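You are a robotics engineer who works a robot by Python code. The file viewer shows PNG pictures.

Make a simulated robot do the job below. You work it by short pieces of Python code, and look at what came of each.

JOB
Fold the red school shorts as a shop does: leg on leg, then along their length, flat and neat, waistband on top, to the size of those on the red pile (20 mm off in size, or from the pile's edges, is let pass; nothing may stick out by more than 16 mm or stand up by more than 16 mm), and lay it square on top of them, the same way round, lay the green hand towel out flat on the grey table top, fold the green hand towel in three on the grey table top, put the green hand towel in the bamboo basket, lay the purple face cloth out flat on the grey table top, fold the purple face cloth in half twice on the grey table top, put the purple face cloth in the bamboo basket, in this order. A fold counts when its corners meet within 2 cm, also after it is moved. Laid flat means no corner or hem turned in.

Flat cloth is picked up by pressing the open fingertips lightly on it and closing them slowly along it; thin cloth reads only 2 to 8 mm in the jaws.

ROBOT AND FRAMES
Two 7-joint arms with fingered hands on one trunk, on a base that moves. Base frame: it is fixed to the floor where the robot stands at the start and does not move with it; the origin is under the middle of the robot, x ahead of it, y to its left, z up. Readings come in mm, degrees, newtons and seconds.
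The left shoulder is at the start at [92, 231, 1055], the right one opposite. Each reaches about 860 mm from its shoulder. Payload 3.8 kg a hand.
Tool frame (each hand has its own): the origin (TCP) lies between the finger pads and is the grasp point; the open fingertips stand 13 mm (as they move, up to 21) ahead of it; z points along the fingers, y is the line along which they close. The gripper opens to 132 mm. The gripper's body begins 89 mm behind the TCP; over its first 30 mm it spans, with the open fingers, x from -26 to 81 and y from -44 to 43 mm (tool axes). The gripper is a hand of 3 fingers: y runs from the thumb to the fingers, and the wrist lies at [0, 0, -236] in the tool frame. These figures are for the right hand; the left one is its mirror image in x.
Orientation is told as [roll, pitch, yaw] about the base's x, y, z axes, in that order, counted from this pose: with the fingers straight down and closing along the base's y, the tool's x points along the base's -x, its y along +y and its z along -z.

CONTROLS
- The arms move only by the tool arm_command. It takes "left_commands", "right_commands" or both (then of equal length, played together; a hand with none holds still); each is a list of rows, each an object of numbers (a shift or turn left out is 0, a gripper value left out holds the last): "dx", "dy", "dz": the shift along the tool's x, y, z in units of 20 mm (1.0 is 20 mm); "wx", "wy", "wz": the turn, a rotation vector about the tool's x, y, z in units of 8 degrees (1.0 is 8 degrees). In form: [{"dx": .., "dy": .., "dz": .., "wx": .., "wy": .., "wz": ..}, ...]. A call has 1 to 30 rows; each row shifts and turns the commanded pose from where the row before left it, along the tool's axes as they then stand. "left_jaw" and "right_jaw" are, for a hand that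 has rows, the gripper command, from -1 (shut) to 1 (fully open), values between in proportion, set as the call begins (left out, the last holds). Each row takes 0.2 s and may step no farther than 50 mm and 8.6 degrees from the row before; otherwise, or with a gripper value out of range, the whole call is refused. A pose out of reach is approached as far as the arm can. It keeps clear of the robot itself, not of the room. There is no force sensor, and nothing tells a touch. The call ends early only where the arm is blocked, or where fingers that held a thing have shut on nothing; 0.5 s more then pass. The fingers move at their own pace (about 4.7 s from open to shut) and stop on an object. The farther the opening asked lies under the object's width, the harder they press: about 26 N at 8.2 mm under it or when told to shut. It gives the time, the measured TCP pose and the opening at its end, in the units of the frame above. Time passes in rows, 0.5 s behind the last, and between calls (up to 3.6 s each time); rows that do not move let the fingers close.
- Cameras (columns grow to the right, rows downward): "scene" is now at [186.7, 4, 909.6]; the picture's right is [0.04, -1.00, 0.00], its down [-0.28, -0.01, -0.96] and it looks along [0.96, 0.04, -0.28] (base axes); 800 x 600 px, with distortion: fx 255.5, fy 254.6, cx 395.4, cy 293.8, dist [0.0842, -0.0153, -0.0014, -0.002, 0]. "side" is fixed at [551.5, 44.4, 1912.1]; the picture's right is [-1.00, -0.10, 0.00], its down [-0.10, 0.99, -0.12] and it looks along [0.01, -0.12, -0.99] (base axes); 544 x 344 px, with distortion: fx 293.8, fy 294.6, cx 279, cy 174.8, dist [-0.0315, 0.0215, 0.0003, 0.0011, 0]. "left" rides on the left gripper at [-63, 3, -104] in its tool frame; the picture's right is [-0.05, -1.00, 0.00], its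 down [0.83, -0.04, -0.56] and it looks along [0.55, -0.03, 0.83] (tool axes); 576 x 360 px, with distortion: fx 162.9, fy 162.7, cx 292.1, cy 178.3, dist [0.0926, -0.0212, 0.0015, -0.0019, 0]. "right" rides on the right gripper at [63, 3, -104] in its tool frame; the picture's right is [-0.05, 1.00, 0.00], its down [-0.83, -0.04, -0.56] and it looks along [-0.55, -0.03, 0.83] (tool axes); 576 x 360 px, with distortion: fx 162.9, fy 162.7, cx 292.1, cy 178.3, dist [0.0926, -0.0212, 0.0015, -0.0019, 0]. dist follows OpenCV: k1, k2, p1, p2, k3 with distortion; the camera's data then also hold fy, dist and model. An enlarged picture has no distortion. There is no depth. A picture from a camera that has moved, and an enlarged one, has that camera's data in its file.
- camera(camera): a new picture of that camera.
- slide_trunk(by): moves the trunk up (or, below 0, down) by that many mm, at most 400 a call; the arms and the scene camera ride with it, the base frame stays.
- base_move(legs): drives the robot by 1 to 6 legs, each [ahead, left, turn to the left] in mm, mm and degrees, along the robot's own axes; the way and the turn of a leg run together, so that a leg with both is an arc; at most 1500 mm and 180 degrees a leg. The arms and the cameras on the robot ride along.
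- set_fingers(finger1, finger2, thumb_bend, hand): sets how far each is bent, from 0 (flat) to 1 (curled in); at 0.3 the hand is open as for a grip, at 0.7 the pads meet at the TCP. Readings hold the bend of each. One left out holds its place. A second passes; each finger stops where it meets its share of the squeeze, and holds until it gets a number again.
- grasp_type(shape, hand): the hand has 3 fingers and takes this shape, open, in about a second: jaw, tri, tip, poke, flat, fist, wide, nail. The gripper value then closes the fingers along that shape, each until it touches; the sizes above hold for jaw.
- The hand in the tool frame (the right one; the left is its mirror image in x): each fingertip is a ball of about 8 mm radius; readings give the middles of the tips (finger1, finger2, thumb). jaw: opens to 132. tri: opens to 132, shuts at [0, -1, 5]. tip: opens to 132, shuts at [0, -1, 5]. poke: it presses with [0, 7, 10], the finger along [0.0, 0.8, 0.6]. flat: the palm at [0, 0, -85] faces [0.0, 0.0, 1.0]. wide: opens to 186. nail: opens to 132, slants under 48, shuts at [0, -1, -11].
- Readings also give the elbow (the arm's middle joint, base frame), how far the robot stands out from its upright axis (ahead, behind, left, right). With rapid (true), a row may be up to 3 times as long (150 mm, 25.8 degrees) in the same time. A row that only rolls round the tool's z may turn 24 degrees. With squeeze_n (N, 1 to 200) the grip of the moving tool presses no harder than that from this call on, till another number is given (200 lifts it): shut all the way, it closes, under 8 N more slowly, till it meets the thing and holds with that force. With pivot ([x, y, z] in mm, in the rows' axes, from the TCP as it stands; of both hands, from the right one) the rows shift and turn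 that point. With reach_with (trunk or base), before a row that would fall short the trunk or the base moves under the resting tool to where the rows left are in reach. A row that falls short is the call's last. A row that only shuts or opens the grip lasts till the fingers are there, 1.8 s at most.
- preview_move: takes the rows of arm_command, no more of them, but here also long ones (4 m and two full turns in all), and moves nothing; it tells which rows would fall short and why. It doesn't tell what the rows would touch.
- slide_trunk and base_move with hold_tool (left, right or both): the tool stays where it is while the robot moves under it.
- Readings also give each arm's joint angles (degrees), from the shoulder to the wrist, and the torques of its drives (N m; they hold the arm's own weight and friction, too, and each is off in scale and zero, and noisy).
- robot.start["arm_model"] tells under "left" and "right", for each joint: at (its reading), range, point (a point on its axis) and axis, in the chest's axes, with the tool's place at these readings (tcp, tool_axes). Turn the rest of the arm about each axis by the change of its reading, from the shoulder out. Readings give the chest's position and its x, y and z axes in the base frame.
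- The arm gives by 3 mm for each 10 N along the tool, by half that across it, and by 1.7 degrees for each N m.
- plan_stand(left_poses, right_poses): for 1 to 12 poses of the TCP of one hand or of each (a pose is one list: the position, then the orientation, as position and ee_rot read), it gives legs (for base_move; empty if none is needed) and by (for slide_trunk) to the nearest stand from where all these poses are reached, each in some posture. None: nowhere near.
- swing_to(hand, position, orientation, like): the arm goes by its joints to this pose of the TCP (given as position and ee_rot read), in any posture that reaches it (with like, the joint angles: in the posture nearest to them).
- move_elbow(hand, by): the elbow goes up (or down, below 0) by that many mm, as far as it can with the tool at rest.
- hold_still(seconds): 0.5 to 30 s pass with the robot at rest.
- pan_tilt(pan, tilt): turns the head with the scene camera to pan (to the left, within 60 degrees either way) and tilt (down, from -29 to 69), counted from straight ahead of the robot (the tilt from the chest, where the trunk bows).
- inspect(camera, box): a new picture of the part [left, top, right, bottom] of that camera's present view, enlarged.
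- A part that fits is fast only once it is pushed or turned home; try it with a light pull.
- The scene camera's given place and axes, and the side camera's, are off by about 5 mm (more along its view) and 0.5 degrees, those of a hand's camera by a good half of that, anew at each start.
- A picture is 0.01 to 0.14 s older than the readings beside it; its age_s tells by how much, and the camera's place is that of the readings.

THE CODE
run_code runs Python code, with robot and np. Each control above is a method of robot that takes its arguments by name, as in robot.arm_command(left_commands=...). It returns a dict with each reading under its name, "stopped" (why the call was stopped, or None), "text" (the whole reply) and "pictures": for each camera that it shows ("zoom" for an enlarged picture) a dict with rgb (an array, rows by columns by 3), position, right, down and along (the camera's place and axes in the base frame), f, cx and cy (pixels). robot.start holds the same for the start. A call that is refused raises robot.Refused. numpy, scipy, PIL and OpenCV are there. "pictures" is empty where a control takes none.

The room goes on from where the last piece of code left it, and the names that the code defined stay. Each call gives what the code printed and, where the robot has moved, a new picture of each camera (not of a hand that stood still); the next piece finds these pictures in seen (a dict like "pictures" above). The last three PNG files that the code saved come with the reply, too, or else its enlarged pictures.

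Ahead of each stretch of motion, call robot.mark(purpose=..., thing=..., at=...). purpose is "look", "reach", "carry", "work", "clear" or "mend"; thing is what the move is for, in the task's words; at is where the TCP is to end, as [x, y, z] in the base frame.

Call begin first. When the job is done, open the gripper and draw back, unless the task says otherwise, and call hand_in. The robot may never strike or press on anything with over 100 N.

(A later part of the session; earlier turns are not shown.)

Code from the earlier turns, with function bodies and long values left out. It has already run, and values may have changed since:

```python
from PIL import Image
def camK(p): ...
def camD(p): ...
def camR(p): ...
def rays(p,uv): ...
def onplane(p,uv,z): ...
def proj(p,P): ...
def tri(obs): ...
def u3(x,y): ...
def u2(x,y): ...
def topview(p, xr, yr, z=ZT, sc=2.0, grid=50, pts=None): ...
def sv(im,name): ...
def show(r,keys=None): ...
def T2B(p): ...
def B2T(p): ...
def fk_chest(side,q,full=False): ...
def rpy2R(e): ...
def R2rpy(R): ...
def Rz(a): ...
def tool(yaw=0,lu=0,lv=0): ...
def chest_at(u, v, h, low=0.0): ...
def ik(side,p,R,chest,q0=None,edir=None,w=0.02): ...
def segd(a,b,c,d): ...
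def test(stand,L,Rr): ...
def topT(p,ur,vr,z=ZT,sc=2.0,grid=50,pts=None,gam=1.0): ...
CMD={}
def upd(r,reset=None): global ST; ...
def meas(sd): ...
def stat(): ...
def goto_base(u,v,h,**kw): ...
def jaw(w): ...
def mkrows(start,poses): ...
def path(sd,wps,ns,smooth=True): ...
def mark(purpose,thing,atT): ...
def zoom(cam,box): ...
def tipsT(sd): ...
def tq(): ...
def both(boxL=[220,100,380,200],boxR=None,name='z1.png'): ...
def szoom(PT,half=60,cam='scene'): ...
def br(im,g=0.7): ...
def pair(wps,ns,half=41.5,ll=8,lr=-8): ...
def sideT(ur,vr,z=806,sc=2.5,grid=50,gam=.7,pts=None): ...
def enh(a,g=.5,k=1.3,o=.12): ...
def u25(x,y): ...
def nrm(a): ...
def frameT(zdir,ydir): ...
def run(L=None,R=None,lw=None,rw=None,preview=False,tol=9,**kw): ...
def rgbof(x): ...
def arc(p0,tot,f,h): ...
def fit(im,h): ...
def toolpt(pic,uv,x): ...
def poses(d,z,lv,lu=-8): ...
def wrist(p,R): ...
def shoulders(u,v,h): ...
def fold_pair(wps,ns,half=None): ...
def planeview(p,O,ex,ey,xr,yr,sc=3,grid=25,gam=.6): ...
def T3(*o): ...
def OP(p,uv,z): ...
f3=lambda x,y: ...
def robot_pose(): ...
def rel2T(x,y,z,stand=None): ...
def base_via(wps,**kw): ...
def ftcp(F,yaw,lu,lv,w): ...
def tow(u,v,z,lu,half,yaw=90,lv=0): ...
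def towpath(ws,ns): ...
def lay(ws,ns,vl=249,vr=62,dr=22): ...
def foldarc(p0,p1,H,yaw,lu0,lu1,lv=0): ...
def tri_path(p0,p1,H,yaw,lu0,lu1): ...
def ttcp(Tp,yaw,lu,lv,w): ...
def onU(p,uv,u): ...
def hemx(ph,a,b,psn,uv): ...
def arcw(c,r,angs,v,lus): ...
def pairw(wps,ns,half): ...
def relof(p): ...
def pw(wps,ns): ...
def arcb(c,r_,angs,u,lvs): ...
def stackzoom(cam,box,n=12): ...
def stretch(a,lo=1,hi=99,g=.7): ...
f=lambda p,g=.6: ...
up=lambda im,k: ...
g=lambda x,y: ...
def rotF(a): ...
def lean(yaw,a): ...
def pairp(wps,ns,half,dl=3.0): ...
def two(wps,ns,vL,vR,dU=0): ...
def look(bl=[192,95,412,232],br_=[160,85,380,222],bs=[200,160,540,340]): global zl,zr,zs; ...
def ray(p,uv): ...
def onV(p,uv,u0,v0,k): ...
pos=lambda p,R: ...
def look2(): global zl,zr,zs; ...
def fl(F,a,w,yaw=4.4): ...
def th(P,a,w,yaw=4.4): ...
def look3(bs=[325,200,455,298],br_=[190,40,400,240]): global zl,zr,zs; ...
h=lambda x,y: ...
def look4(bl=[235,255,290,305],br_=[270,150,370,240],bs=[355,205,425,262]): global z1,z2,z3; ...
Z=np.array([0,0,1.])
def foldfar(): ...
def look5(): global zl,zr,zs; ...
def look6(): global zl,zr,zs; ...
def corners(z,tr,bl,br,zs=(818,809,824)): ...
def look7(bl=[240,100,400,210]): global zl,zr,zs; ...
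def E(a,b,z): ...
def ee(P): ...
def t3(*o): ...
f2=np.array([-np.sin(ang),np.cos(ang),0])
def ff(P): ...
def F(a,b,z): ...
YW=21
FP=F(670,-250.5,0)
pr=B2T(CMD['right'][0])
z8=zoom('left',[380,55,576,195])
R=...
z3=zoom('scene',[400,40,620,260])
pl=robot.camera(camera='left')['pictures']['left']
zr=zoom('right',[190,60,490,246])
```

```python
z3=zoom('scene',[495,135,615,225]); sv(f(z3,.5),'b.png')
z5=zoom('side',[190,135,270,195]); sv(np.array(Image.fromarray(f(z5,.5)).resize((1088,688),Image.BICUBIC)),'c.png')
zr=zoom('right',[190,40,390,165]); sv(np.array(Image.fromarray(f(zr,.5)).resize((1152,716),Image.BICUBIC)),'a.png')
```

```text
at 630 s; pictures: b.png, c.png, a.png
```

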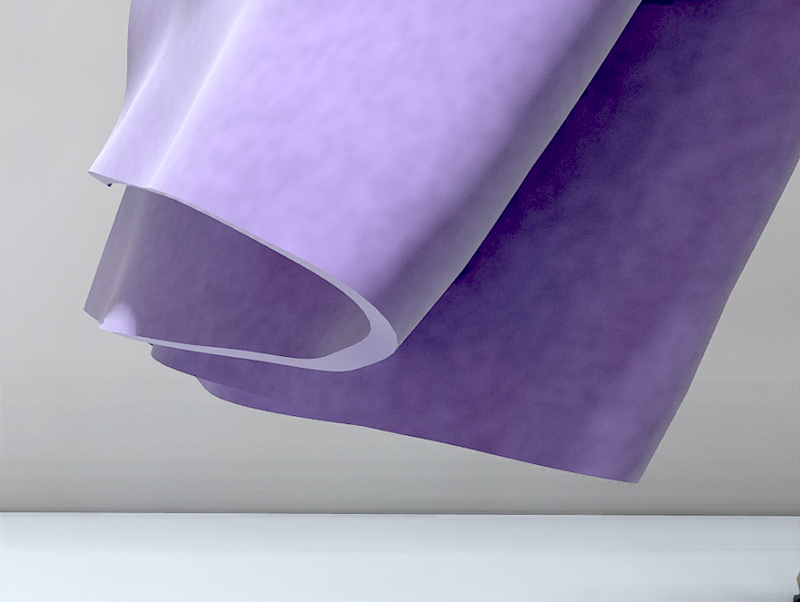

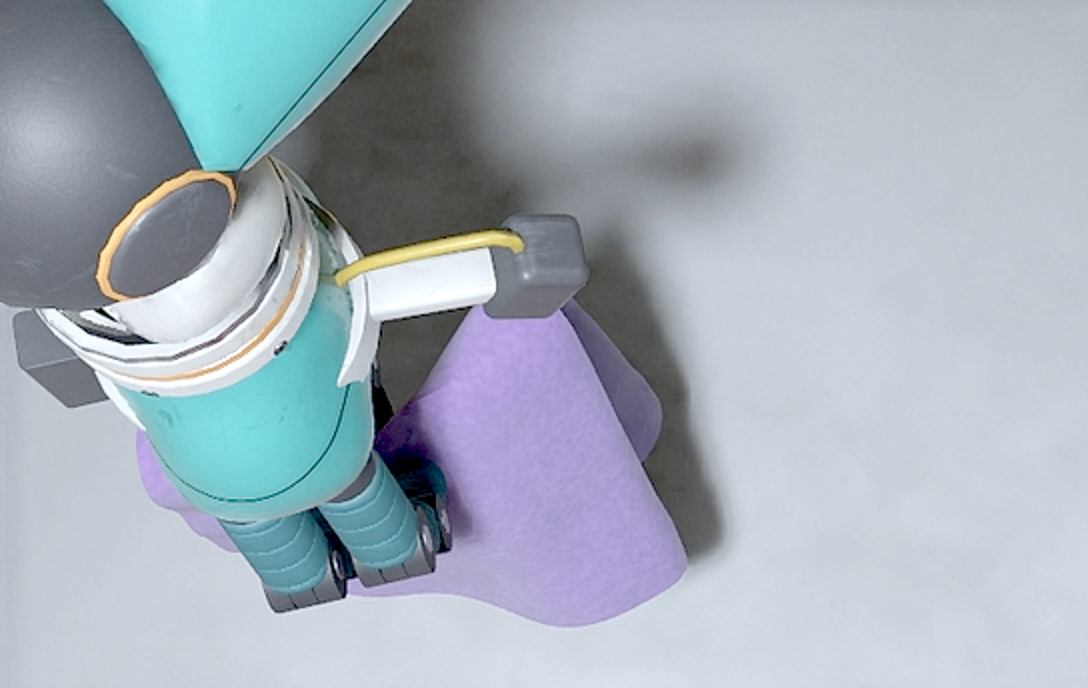

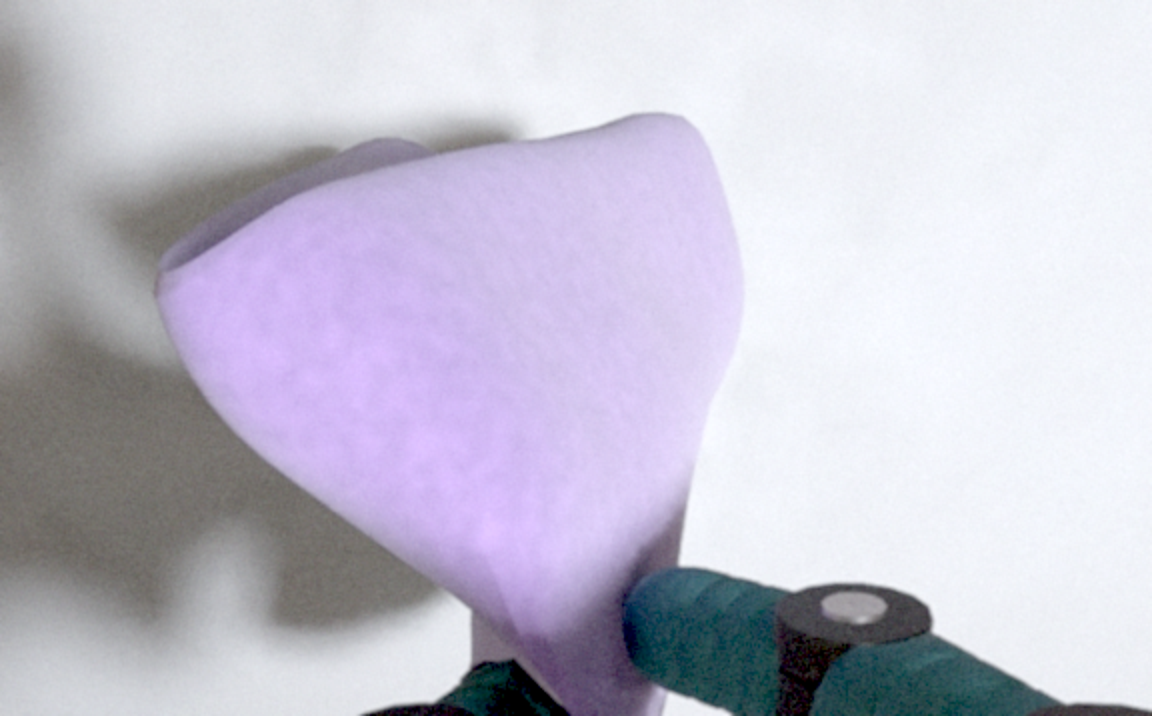

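```python
print('base NL',T3((zr,h(385,142)),(z3,(639,482))),T3((z5,h(655,420)),(z3,(639,482))))
print('flap NL',T3((zr,h(655,115)),(z3,(392,352))),T3((z5,h(686,565)),(z3,(392,352))))
def onU(p,uv,u):
    c,d=ray(p,uv); c=B2T(c); d=B2T(d); return (c+d*(u-c[0])/d[0]).round(1)
for n,q in (('BR',(90,175)),('BR?',(110,186)),('TR',(84,310)),('TL',(150,345)),('BL',(197,378))):
    print(n,[onU(z3,q,u) for u in (760,780,800)])
```

```text
base NL (array([ 681., -180.,  883.]), [5.0, 5.0]) (array([ 684., -182.,  882.]), [4.5, 4.5])
flap NL (array([ 670., -130.,  905.]), [5.5, 5.5]) (array([ 674., -135.,  903.]), [3.5, 3.5])
BR [array([ 760. , -240.3,  910.4]), array([ 780. , -251.1,  907.6]), array([ 800. , -261.9,  904.7])]
BR? [array([ 760. , -244.9,  908.4]), array([ 780. , -255.9,  905.4]), array([ 800. , -267. ,  902.5])]
TR [array([ 760. , -245.1,  885.9]), array([ 780. , -256.2,  881.6]), array([ 800. , -267.3,  877.4])]
TL [array([ 760. , -261.1,  878.7]), array([ 780. , -273.1,  874.1]), array([ 800. , -285. ,  869.5])]
BL [array([ 760. , -273.3,  871.9]), array([ 780. , -285.9,  866.9]), array([ 800. , -298.6,  861.9])]
at 630 s; pictures: none, as the robot has not moved
```

```python
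def onU(p,uv,u):
    c,d=ray(p,uv); return (c+d*(u-c[0])/d[0]).round(1)
for n,q in (('BR',(90,175)),('BR?',(110,186)),('TR',(84,310)),('TL',(150,345)),('BL',(197,378))):
    print(n,[onU(z3,q,u) for u in (760,780,800)])
print('side far bits',OP(z5,h(140,440),1020)[0],OP(z5,h(165,505),990)[0],OP(z5,h(230,550),915)[0],OP(z5,h(350,595),912)[0],OP(z5,h(570,625),910)[0])
zs2=zoom('scene',[490,0,700,158]); sv(f(zs2,.5),'a.png')
z9=zoom('scene',[500,150,560,195]); sv(f(z9,.5),'b.png')
```

```text
BR [array([ 760. , -122.5,  913.8]), array([ 780. , -129.9,  911.2]), array([ 800. , -137.3,  908.5])]
BR? [array([ 760. , -126.5,  912. ]), array([ 780. , -134.2,  909.3]), array([ 800. , -141.8,  906.5])]
TR [array([ 760. , -126.7,  891.1]), array([ 780. , -134.4,  887.2]), array([ 800. , -142. ,  883.2])]
TL [array([ 760. , -140.5,  885. ]), array([ 780. , -149. ,  880.7]), array([ 800. , -157.4,  876.4])]
BL [array([ 760. , -150.9,  879. ]), array([ 780. , -160. ,  874.4]), array([ 800. , -169.1,  869.8])]
side far bits [ 805.3 -159.4 1020. ] [ 807.1 -145.4  990. ] [ 808.6 -140.3  915. ] [ 774.  -125.8  912. ] [ 709.3 -114.3  910. ]
at 630 s; pictures: a.png, b.png
```

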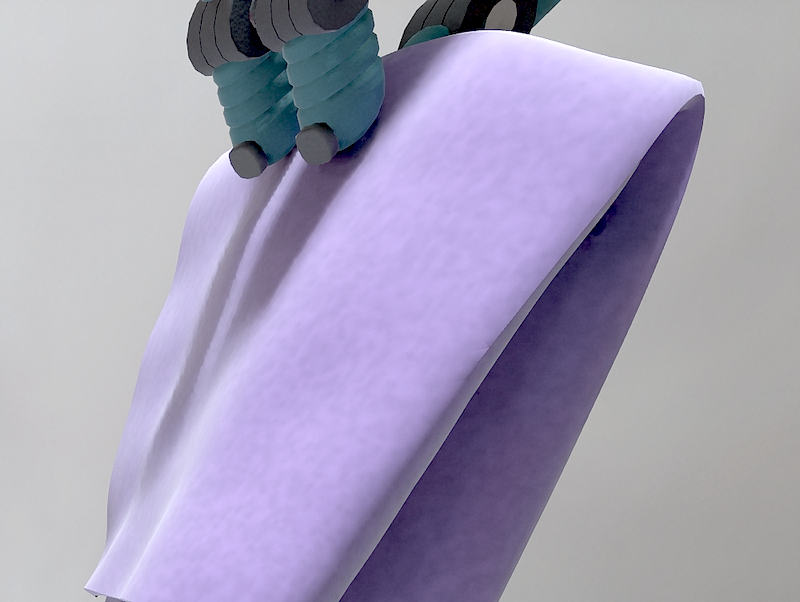

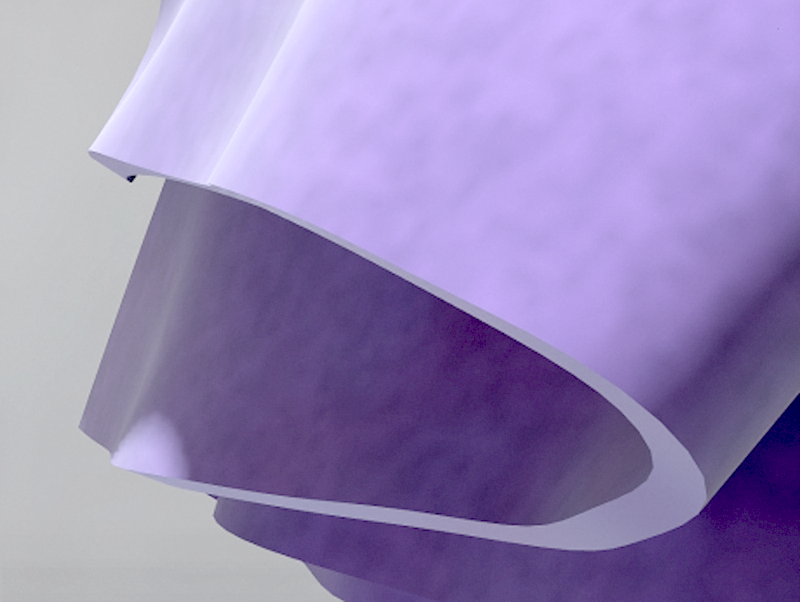

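```python
R=path('right',[(np.array([752,-185,1036.]),lean(9.5,10.5)),(np.array([772,-300,1048.]),lean(4,12)),(np.array([783,-405,1046.]),lean(0.5,14)),(np.array([784,-428,1035.]),lean(0,15))],[3,4,4,3])
run(None,R); stat()
zs2=zoom('scene',[600,0,800,200]); sv(f(zs2,.5),'b.png')
zr=zoom('right',[130,20,450,220]); sv(np.array(Image.fromarray(f(zr,.5)).resize((1152,716),Image.BICUBIC)),'a.png')
z5=zoom('side',[165,40,325,140]); sv(np.array(Image.fromarray(f(z5,.5)).resize((1088,688),Image.BICUBIC)),'c.png')
```

```text
left T [656.1 234.6 930.5] rpyT [ 0.  -0.1 10.3] w 34.7 err [ 1.1 -0.4  0.5] elbow [ 497.  488. 1179.] q [106.  80. -74. 120. -80.  87. -16.]
right T [ 784.4 -428.5 1034.9] rpyT [14.9 -0.1 -0.1] w 3.5 err [ 0.4 -0.5 -0.1] elbow [ 486. -462. 1243.] q [ 132.   82. -113.   59.  130.  -91.  -90.]
robot T [223.6   2.2] 0.4 chest z 1110.1 t 633.8 stopped None
at 635 s; pictures: scene, right, side, b.png, a.png, c.png
```

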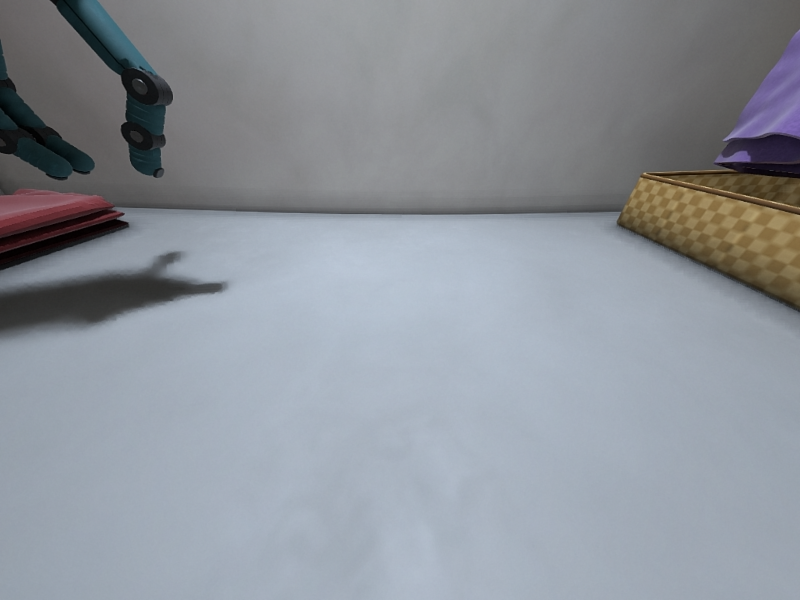

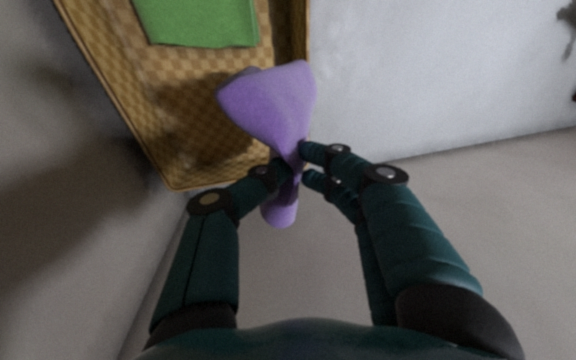

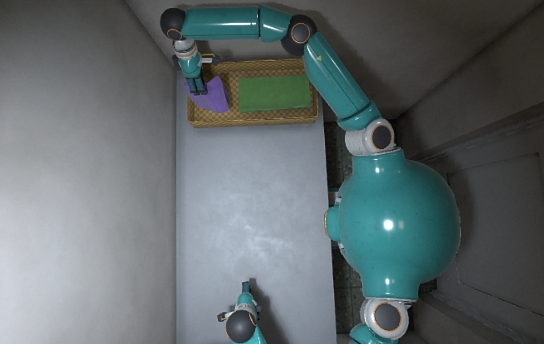

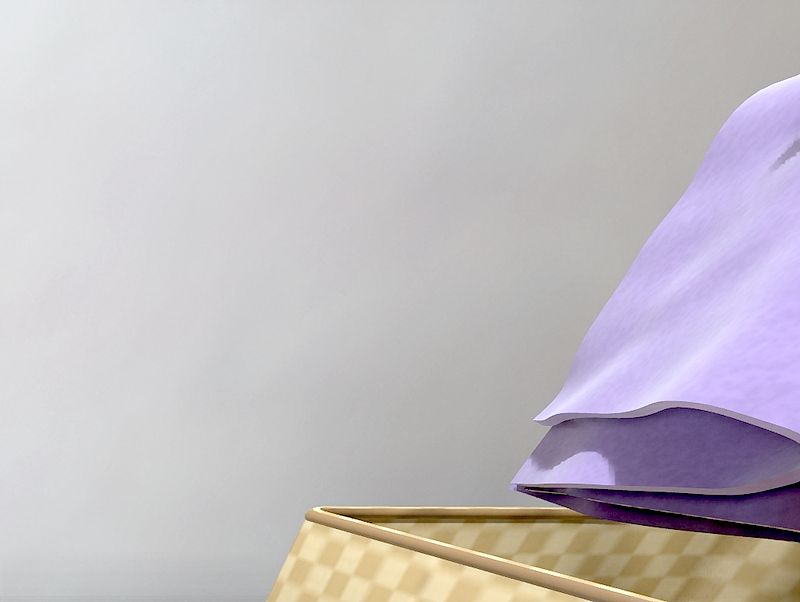

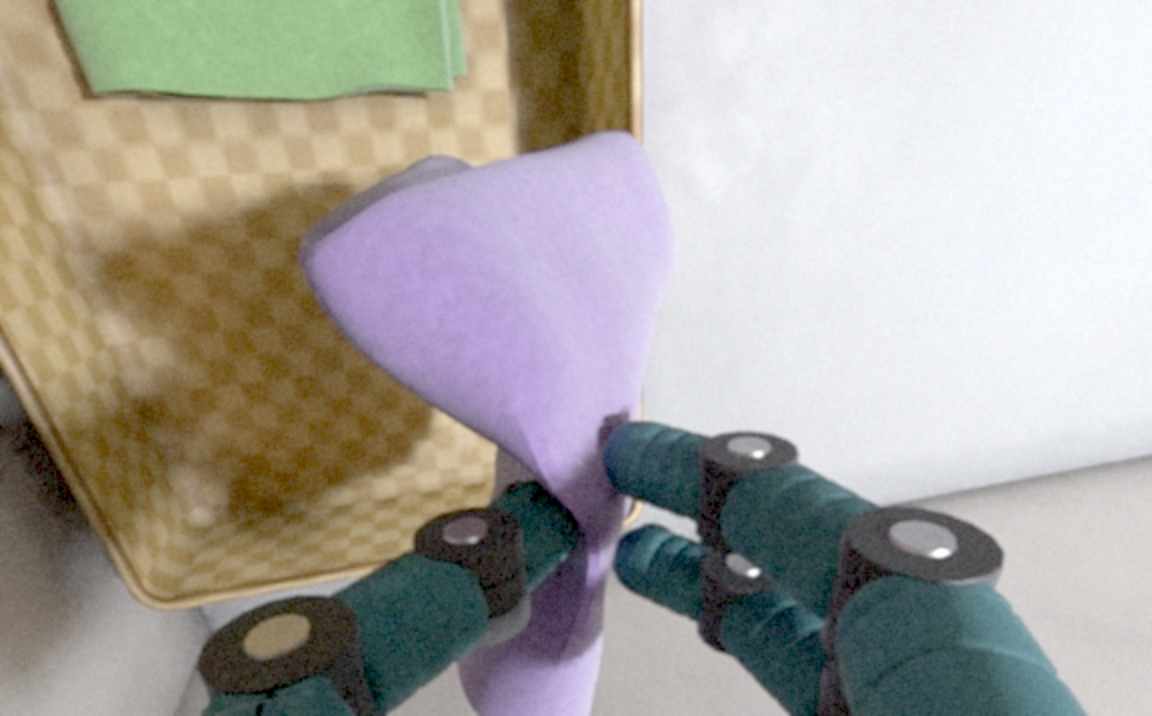

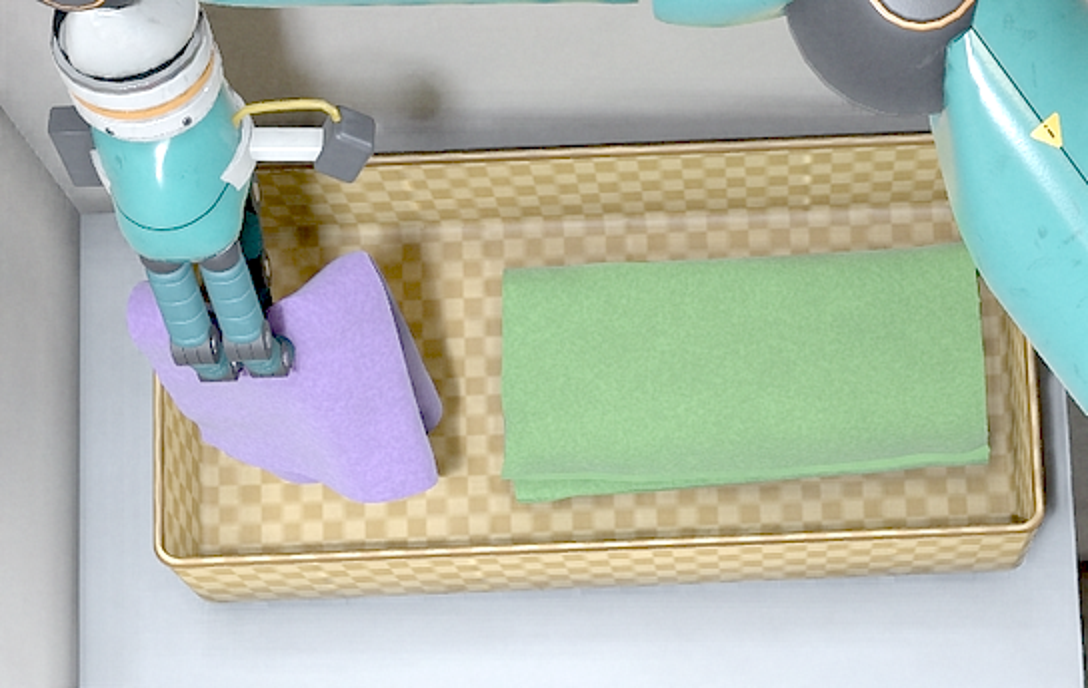

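```python
print('base NL',T3((zr,h(440,158)),(z5,h(440,420))))
print('flap NL',OP(z5,h(436,480),918)[0],'flap front',OP(z5,h(375,501),925)[0], OP(zr,h(625,132),918)[0])
print('far',T3((z5,h(203,440)),(zs2,(535,420))),T3((z5,h(203,440)),(zs2,(511,486))))
for z in (885,900,920): print(z,OP(z5,h(203,440),z)[0],OP(z5,h(290,482),z)[0])
print('rim by right cam',OP(zr,h(634,60),875)[0],'floor edge',OP(zr,h(512,60),805.5)[0],'right floor',OP(zr,h(75,300),805.5)[0],'rim R',OP(zr,h(60,450),875)[0], 'far rim',OP(zr,h(300,590),875)[0],'towel end',OP(zr,h(260,98),825)[0])
print('side rim',OP(z5,h(400,551),875)[0])
```

```text
base NL (array([ 718., -436.,  893.]), [2.7, 2.7])
flap NL [ 714.5 -394.3  918. ] flap front [ 745.1 -381.9  925. ] [ 717.3 -379.4  918. ]
far (array([ 834., -421.,  920.]), [1.7, 1.7]) (array([ 841., -433.,  892.]), [3.1, 3.1])
885 [ 844.9 -433.9  885. ] [ 798.4 -408.5  885. ]
900 [ 840.7 -428.   900. ] [ 794.8 -403.   900. ]
920 [ 835.  -420.2  920. ] [ 790.  -395.7  920. ]
rim by right cam [ 695.9 -361.5  875. ] floor edge [ 687.7 -392.2  805.5] right floor [ 763.4 -593.5  805.5] rim R [ 805.3 -592.1  875. ] far rim [ 886.9 -529.   875. ] towel end [ 698.3 -493.7  825. ]
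side rim [ 741.8 -371.   875. ]
at 635 s; pictures: none, as the robot has not moved
```

```python
U=784
R=path('right',[(np.array([U,-428,1000.]),lean(0,15)),(np.array([U,-420,970.]),lean(0,16)),(np.array([U,-415,950.]),lean(0,17)),(np.array([U,-433,942.]),lean(0,17)),(np.array([U,-460,920.]),lean(0,16))],[3,2,3,2,3])
run(None,R); stat()
zr=zoom('right',[130,20,450,220]); sv(np.array(Image.fromarray(f(zr,.5)).resize((1152,716),Image.BICUBIC)),'a.png')
z5=zoom('side',[175,55,275,130]); sv(np.array(Image.fromarray(f(z5,.5)).resize((1088,688),Image.BICUBIC)),'c.png')
```

```text
left T [656.2 234.5 930.5] rpyT [ 0.  -0.1 10.3] w 34.7 err [ 1.2 -0.5  0.5] elbow [ 495.  487. 1183.] q [108.  80. -76. 120. -79.  86. -16.]
right T [ 785.1 -460.3  918.9] rpyT [16.3  0.   0.1] w 3.6 err [ 1.1 -0.3 -1.1] elbow [ 495. -474. 1196.] q [ 117.   82. -112.   58.  134.  -80.  -98.]
robot T [223.6   2.2] 0.4 chest z 1109.3 t 638.4 stopped None
at 639 s; pictures: scene, right, side, a.png, c.png
```

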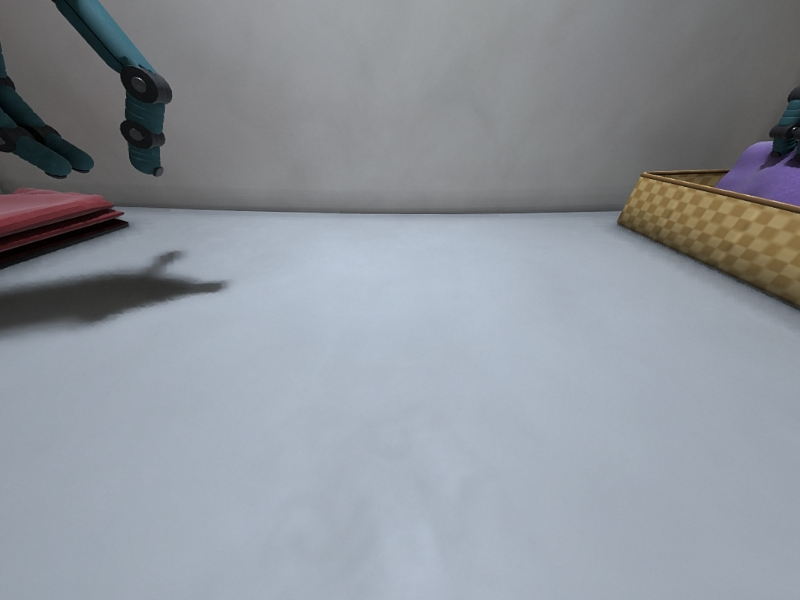

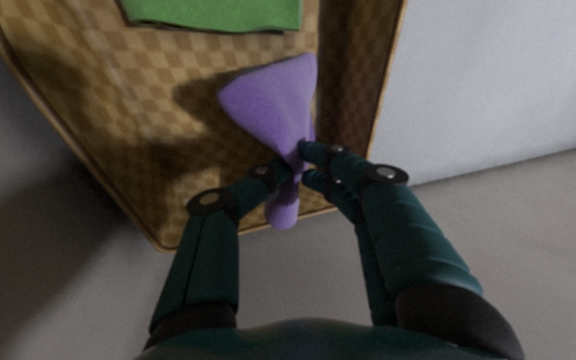

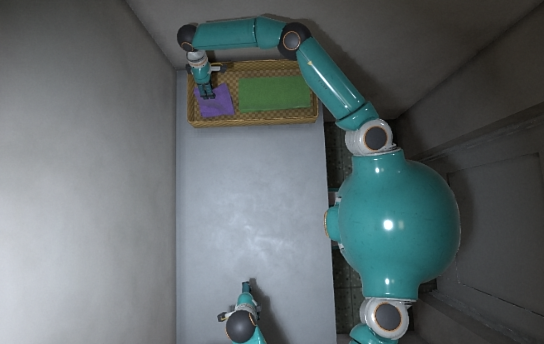

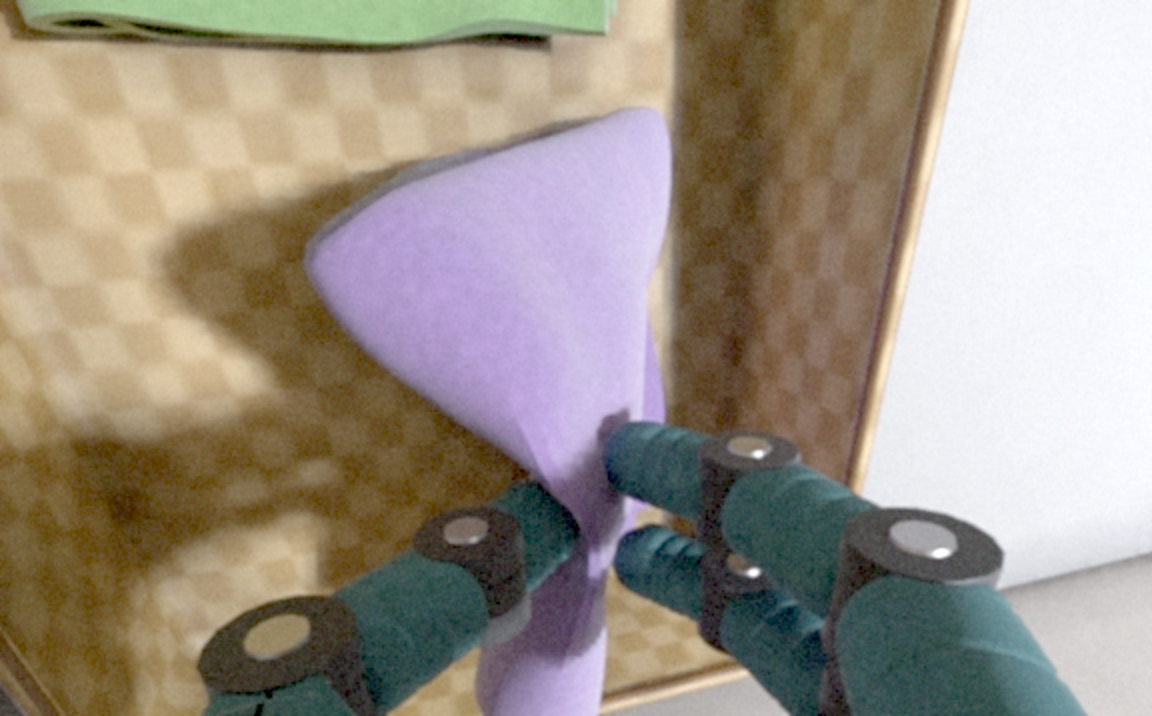

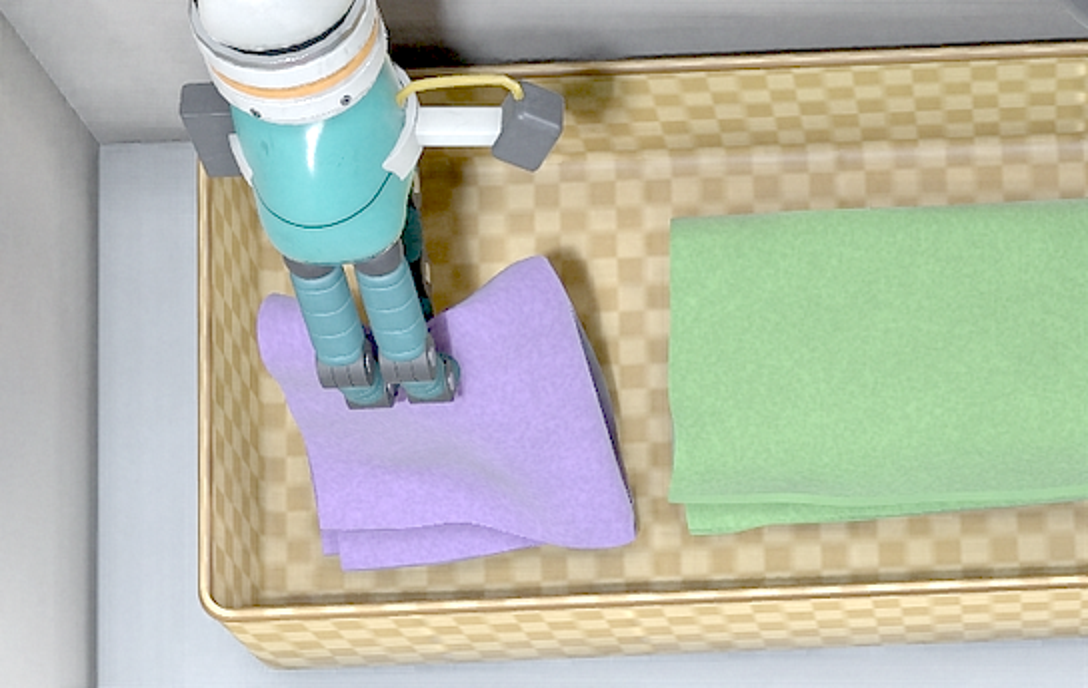

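```python
print('BL',OP(z5,h(323,554),809)[0],'TR',OP(z5,h(343,570),816)[0],'BR',OP(z5,h(322,528),830)[0])
R=path('right',[(np.array([U,-488,888.]),lean(0,13)),(np.array([U,-511,857.]),lean(0,8))],[3,3])
run(None,R); stat()
zr=zoom('right',[200,20,480,250]); sv(np.array(Image.fromarray(f(zr,.5)).resize((1152,716),Image.BICUBIC)),'a.png')
z5=zoom('side',[175,55,275,130]); sv(np.array(Image.fromarray(f(z5,.5)).resize((1088,688),Image.BICUBIC)),'c.png')
```

```text
BL [ 842.2 -416.1  809. ] TR [ 832.  -406.3  816. ] BR [ 837.  -420.1  830. ]
left T [656.1 234.6 930.5] rpyT [ 0.  -0.1 10.3] w 34.7 err [ 1.1 -0.4  0.5] elbow [ 495.  487. 1183.] q [108.  80. -76. 120. -79.  86. -16.]
right T [ 784.6 -511.2  856.5] rpyT [ 7.9 -0.1  0.1] w 3.4 err [ 0.6 -0.2 -0.5] elbow [ 506. -471. 1173.] q [ 112.   79. -116.   54.  131.  -72. -102.]
robot T [223.6   2.2] 0.4 chest z 1109.0 t 640.4 stopped None
at 640 s; pictures: scene, right, side, a.png, c.png
```

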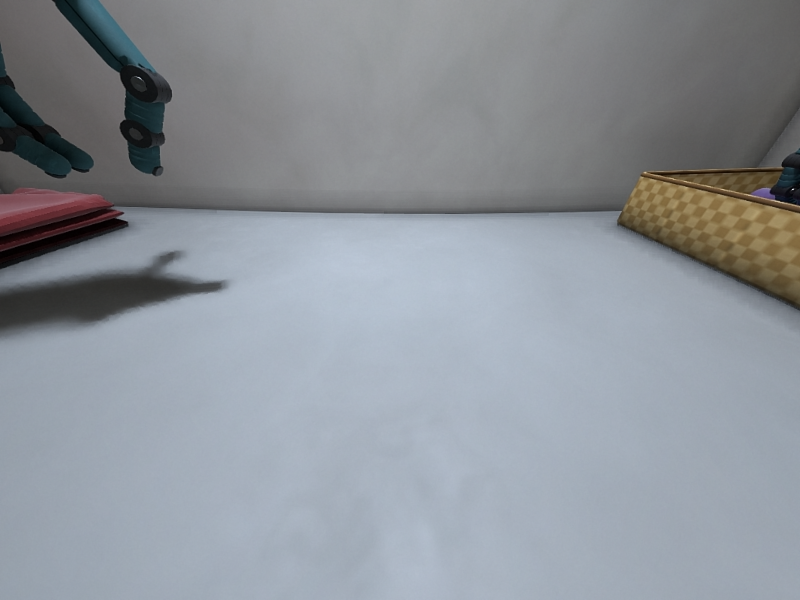

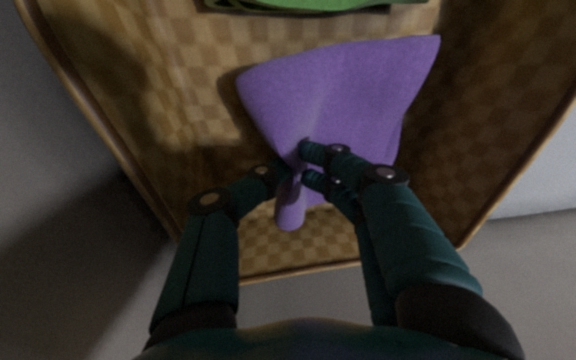

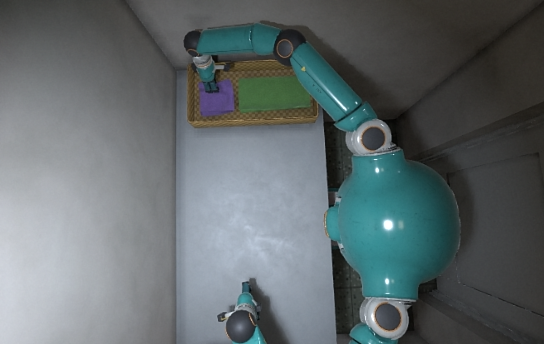

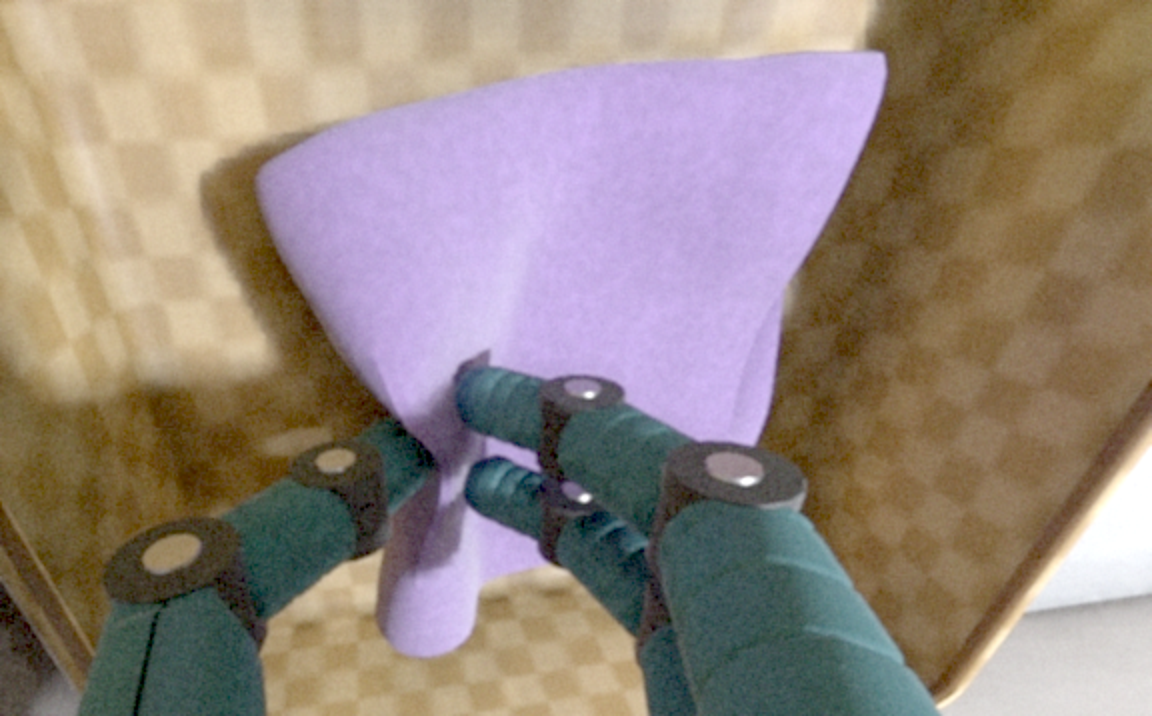

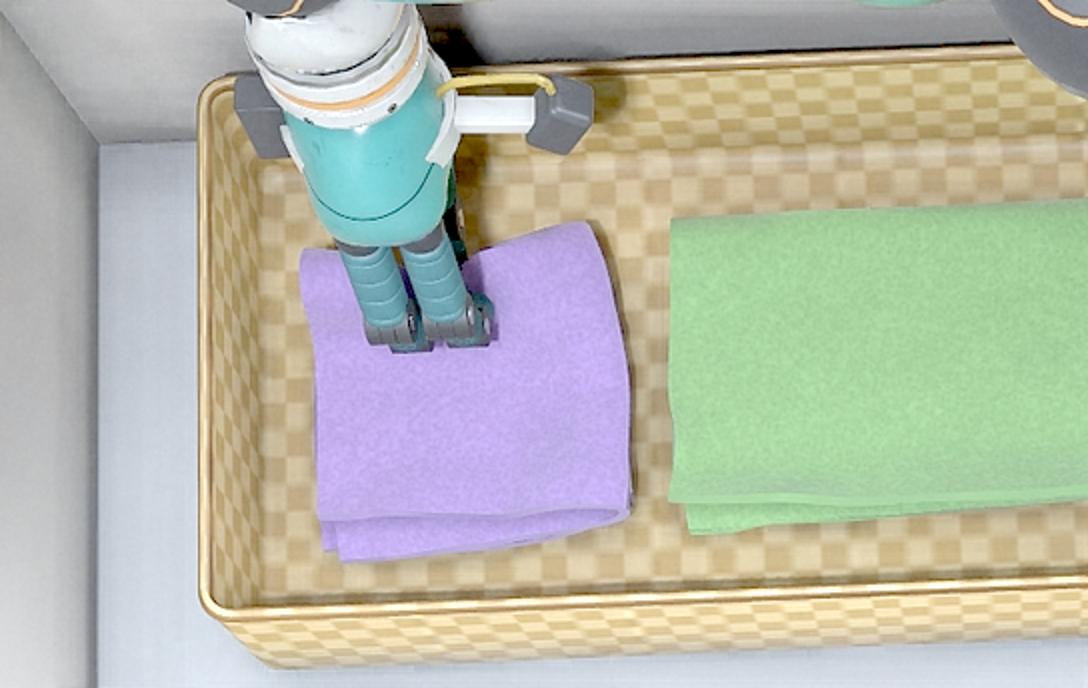

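```python
def c3(z,bl,tr,br,zz=(809,820,827)):
    P=[OP(z,h(*q),k)[0] for q,k in zip((bl,tr,br),zz)]
    print('BL',P[0],'TR',P[1],'BR',P[2])
    for n,a_,b_ in (('BR-TR',2,1),('BR-BL',2,0),('TR-BL',1,0)):
        d=P[a_]-P[b_]; print(' ',n,d[:2].round(1),'plan %.1f'%np.hypot(*d[:2]))
c3(z5,(322,550),(339,560),(321,521))
R=path('right',[(np.array([U,-521,845.]),lean(0,6)),(np.array([U,-526,837.]),lean(0,5))],[2,2])
run(None,R); stat(); print(tipsT('right'))
zr=zoom('right',[200,20,480,250]); sv(np.array(Image.fromarray(f(zr,.5)).resize((1152,716),Image.BICUBIC)),'a.png')
z5=zoom('side',[175,55,275,130]); sv(np.array(Image.fromarray(f(z5,.5)).resize((1088,688),Image.BICUBIC)),'c.png')
```

```text
BL [ 842.7 -417.9  809. ] TR [ 832.6 -409.4  820. ] BR [ 838.2 -424.2  827. ]
  BR-TR [  5.6 -14.8] plan 15.8
  BR-BL [-4.5 -6.3] plan 7.7
  TR-BL [-10.1   8.5] plan 13.2
left T [656.  234.6 930.5] rpyT [ 0.  -0.1 10.3] w 34.7 err [ 1.  -0.4  0.5] elbow [ 495.  487. 1183.] q [108.  80. -76. 120. -79.  86. -16.]
right T [ 784.8 -525.4  837. ] rpyT [ 5.1 -0.1  0.2] w 3.4 err [0.8 0.6 0. ] elbow [ 511. -470. 1164.] q [ 109.   78. -116.   53.  130.  -70. -103.]
robot T [223.6   2.2] 0.4 chest z 1109.0 t 641.4 stopped None
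[[ 773.2 -516.7  831. ]
 [ 796.4 -516.3  833.2]
 [ 784.9 -538.1  831.4]]
at 641 s; pictures: scene, right, side, a.png, c.png
```

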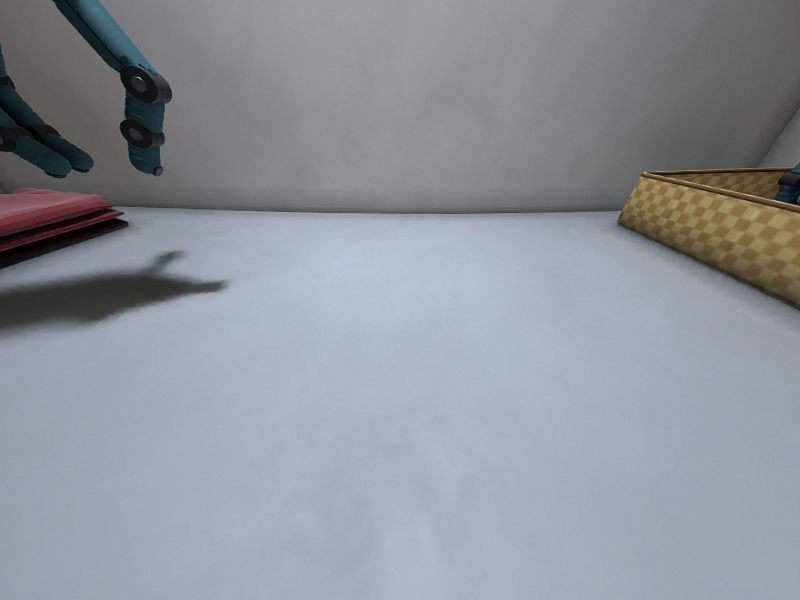

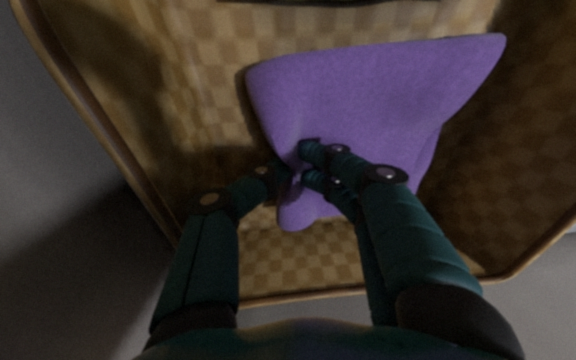

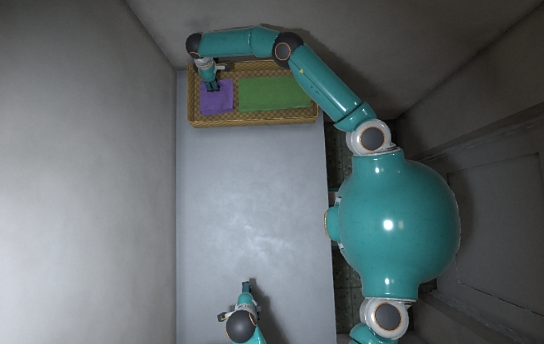

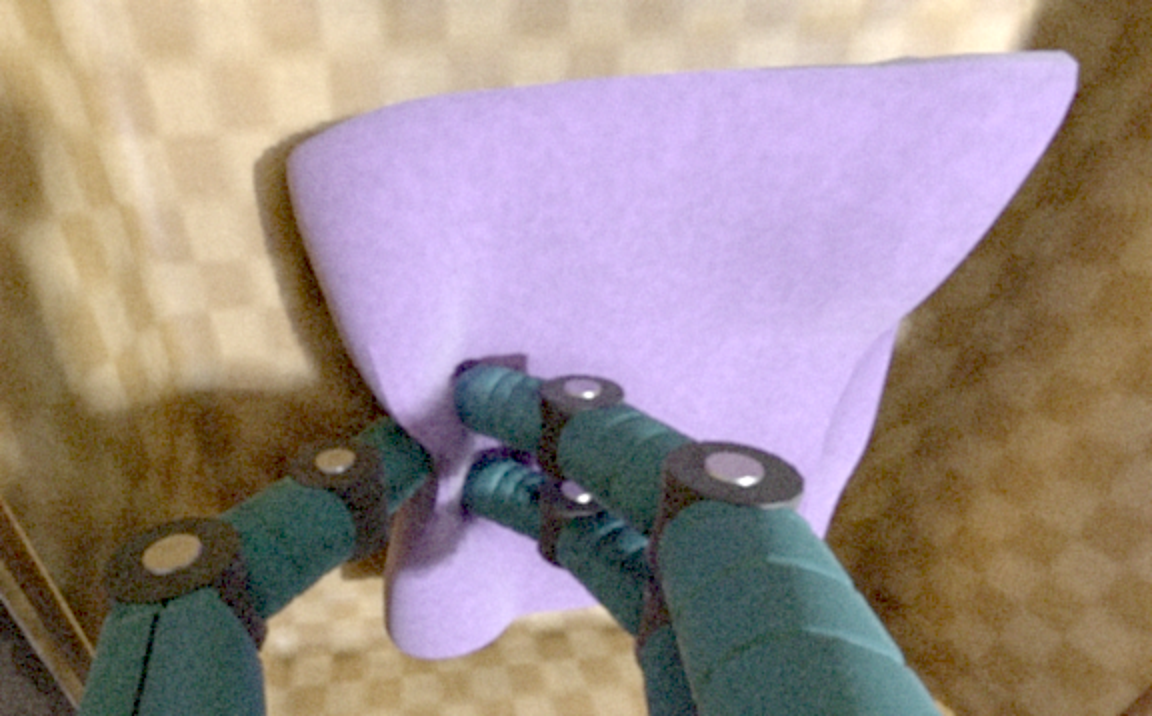

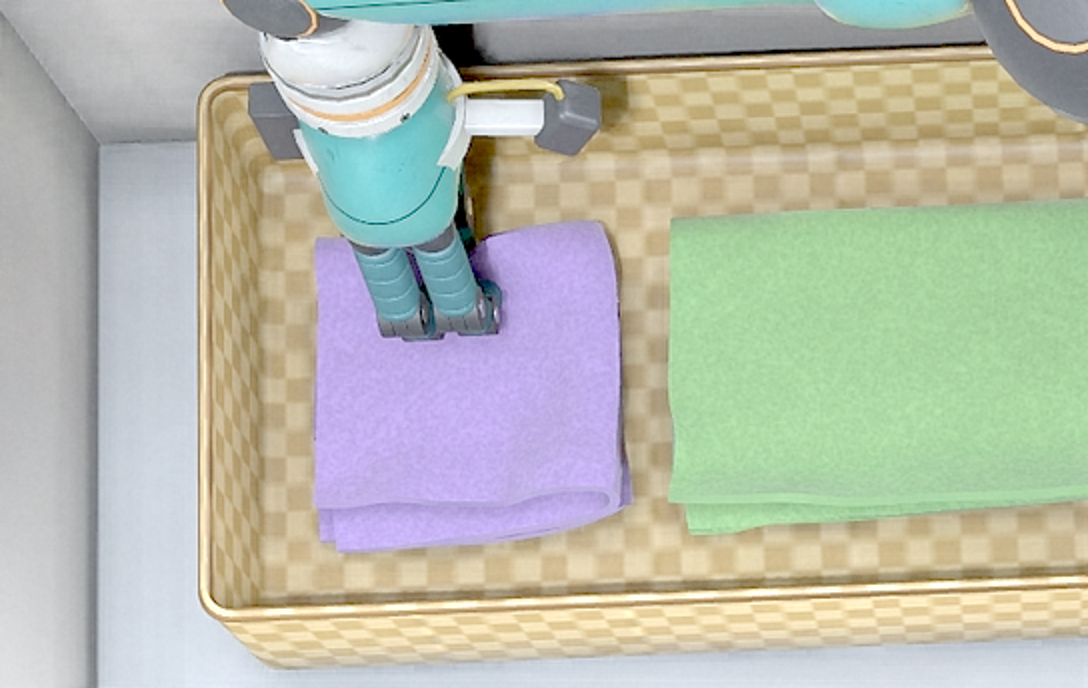

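```python
c3(z5,(319,541),(336,551),(316,508))
mark('clear','purple face cloth',(784,-515,900))
R=path('right',[fl(np.array([U,-507,834.]),5,16,0),fl(np.array([U,-493,836.]),5,33,0)],[3,3],smooth=False)
run(None,R,rw=33); stat(); print(tipsT('right'))
zr=zoom('right',[200,20,480,250]); sv(np.array(Image.fromarray(f(zr,.5)).resize((1152,716),Image.BICUBIC)),'a.png')
z5=zoom('side',[175,55,275,130]); sv(np.array(Image.fromarray(f(z5,.5)).resize((1088,688),Image.BICUBIC)),'c.png')
```

```text
BL [ 843.9 -421.9  809. ] TR [ 833.9 -413.3  820. ] BR [ 840.3 -429.9  827. ]
  BR-TR [  6.4 -16.6] plan 17.8
  BR-BL [-3.6 -8. ] plan 8.8
  TR-BL [-10.    8.6] plan 13.2
left T [656.1 234.6 930.5] rpyT [ 0.  -0.1 10.3] w 34.7 err [ 1.1 -0.4  0.5] elbow [ 495.  487. 1183.] q [108.  80. -76. 120. -79.  86. -16.]
right T [ 784.7 -517.5  838.3] rpyT [ 5.  -0.1  0.2] w 33.5 err [ 0.7  0.3 -0.5] elbow [ 508. -471. 1167.] q [ 110.   78. -116.   55.  128.  -69. -101.]
robot T [223.6   2.2] 0.4 chest z 1109.0 t 643.6 stopped None
[[ 772.4 -493.2  835.5]
 [ 796.7 -491.7  834.8]
 [ 785.2 -543.3  832.1]]
at 644 s; pictures: scene, right, side, a.png, c.png
```

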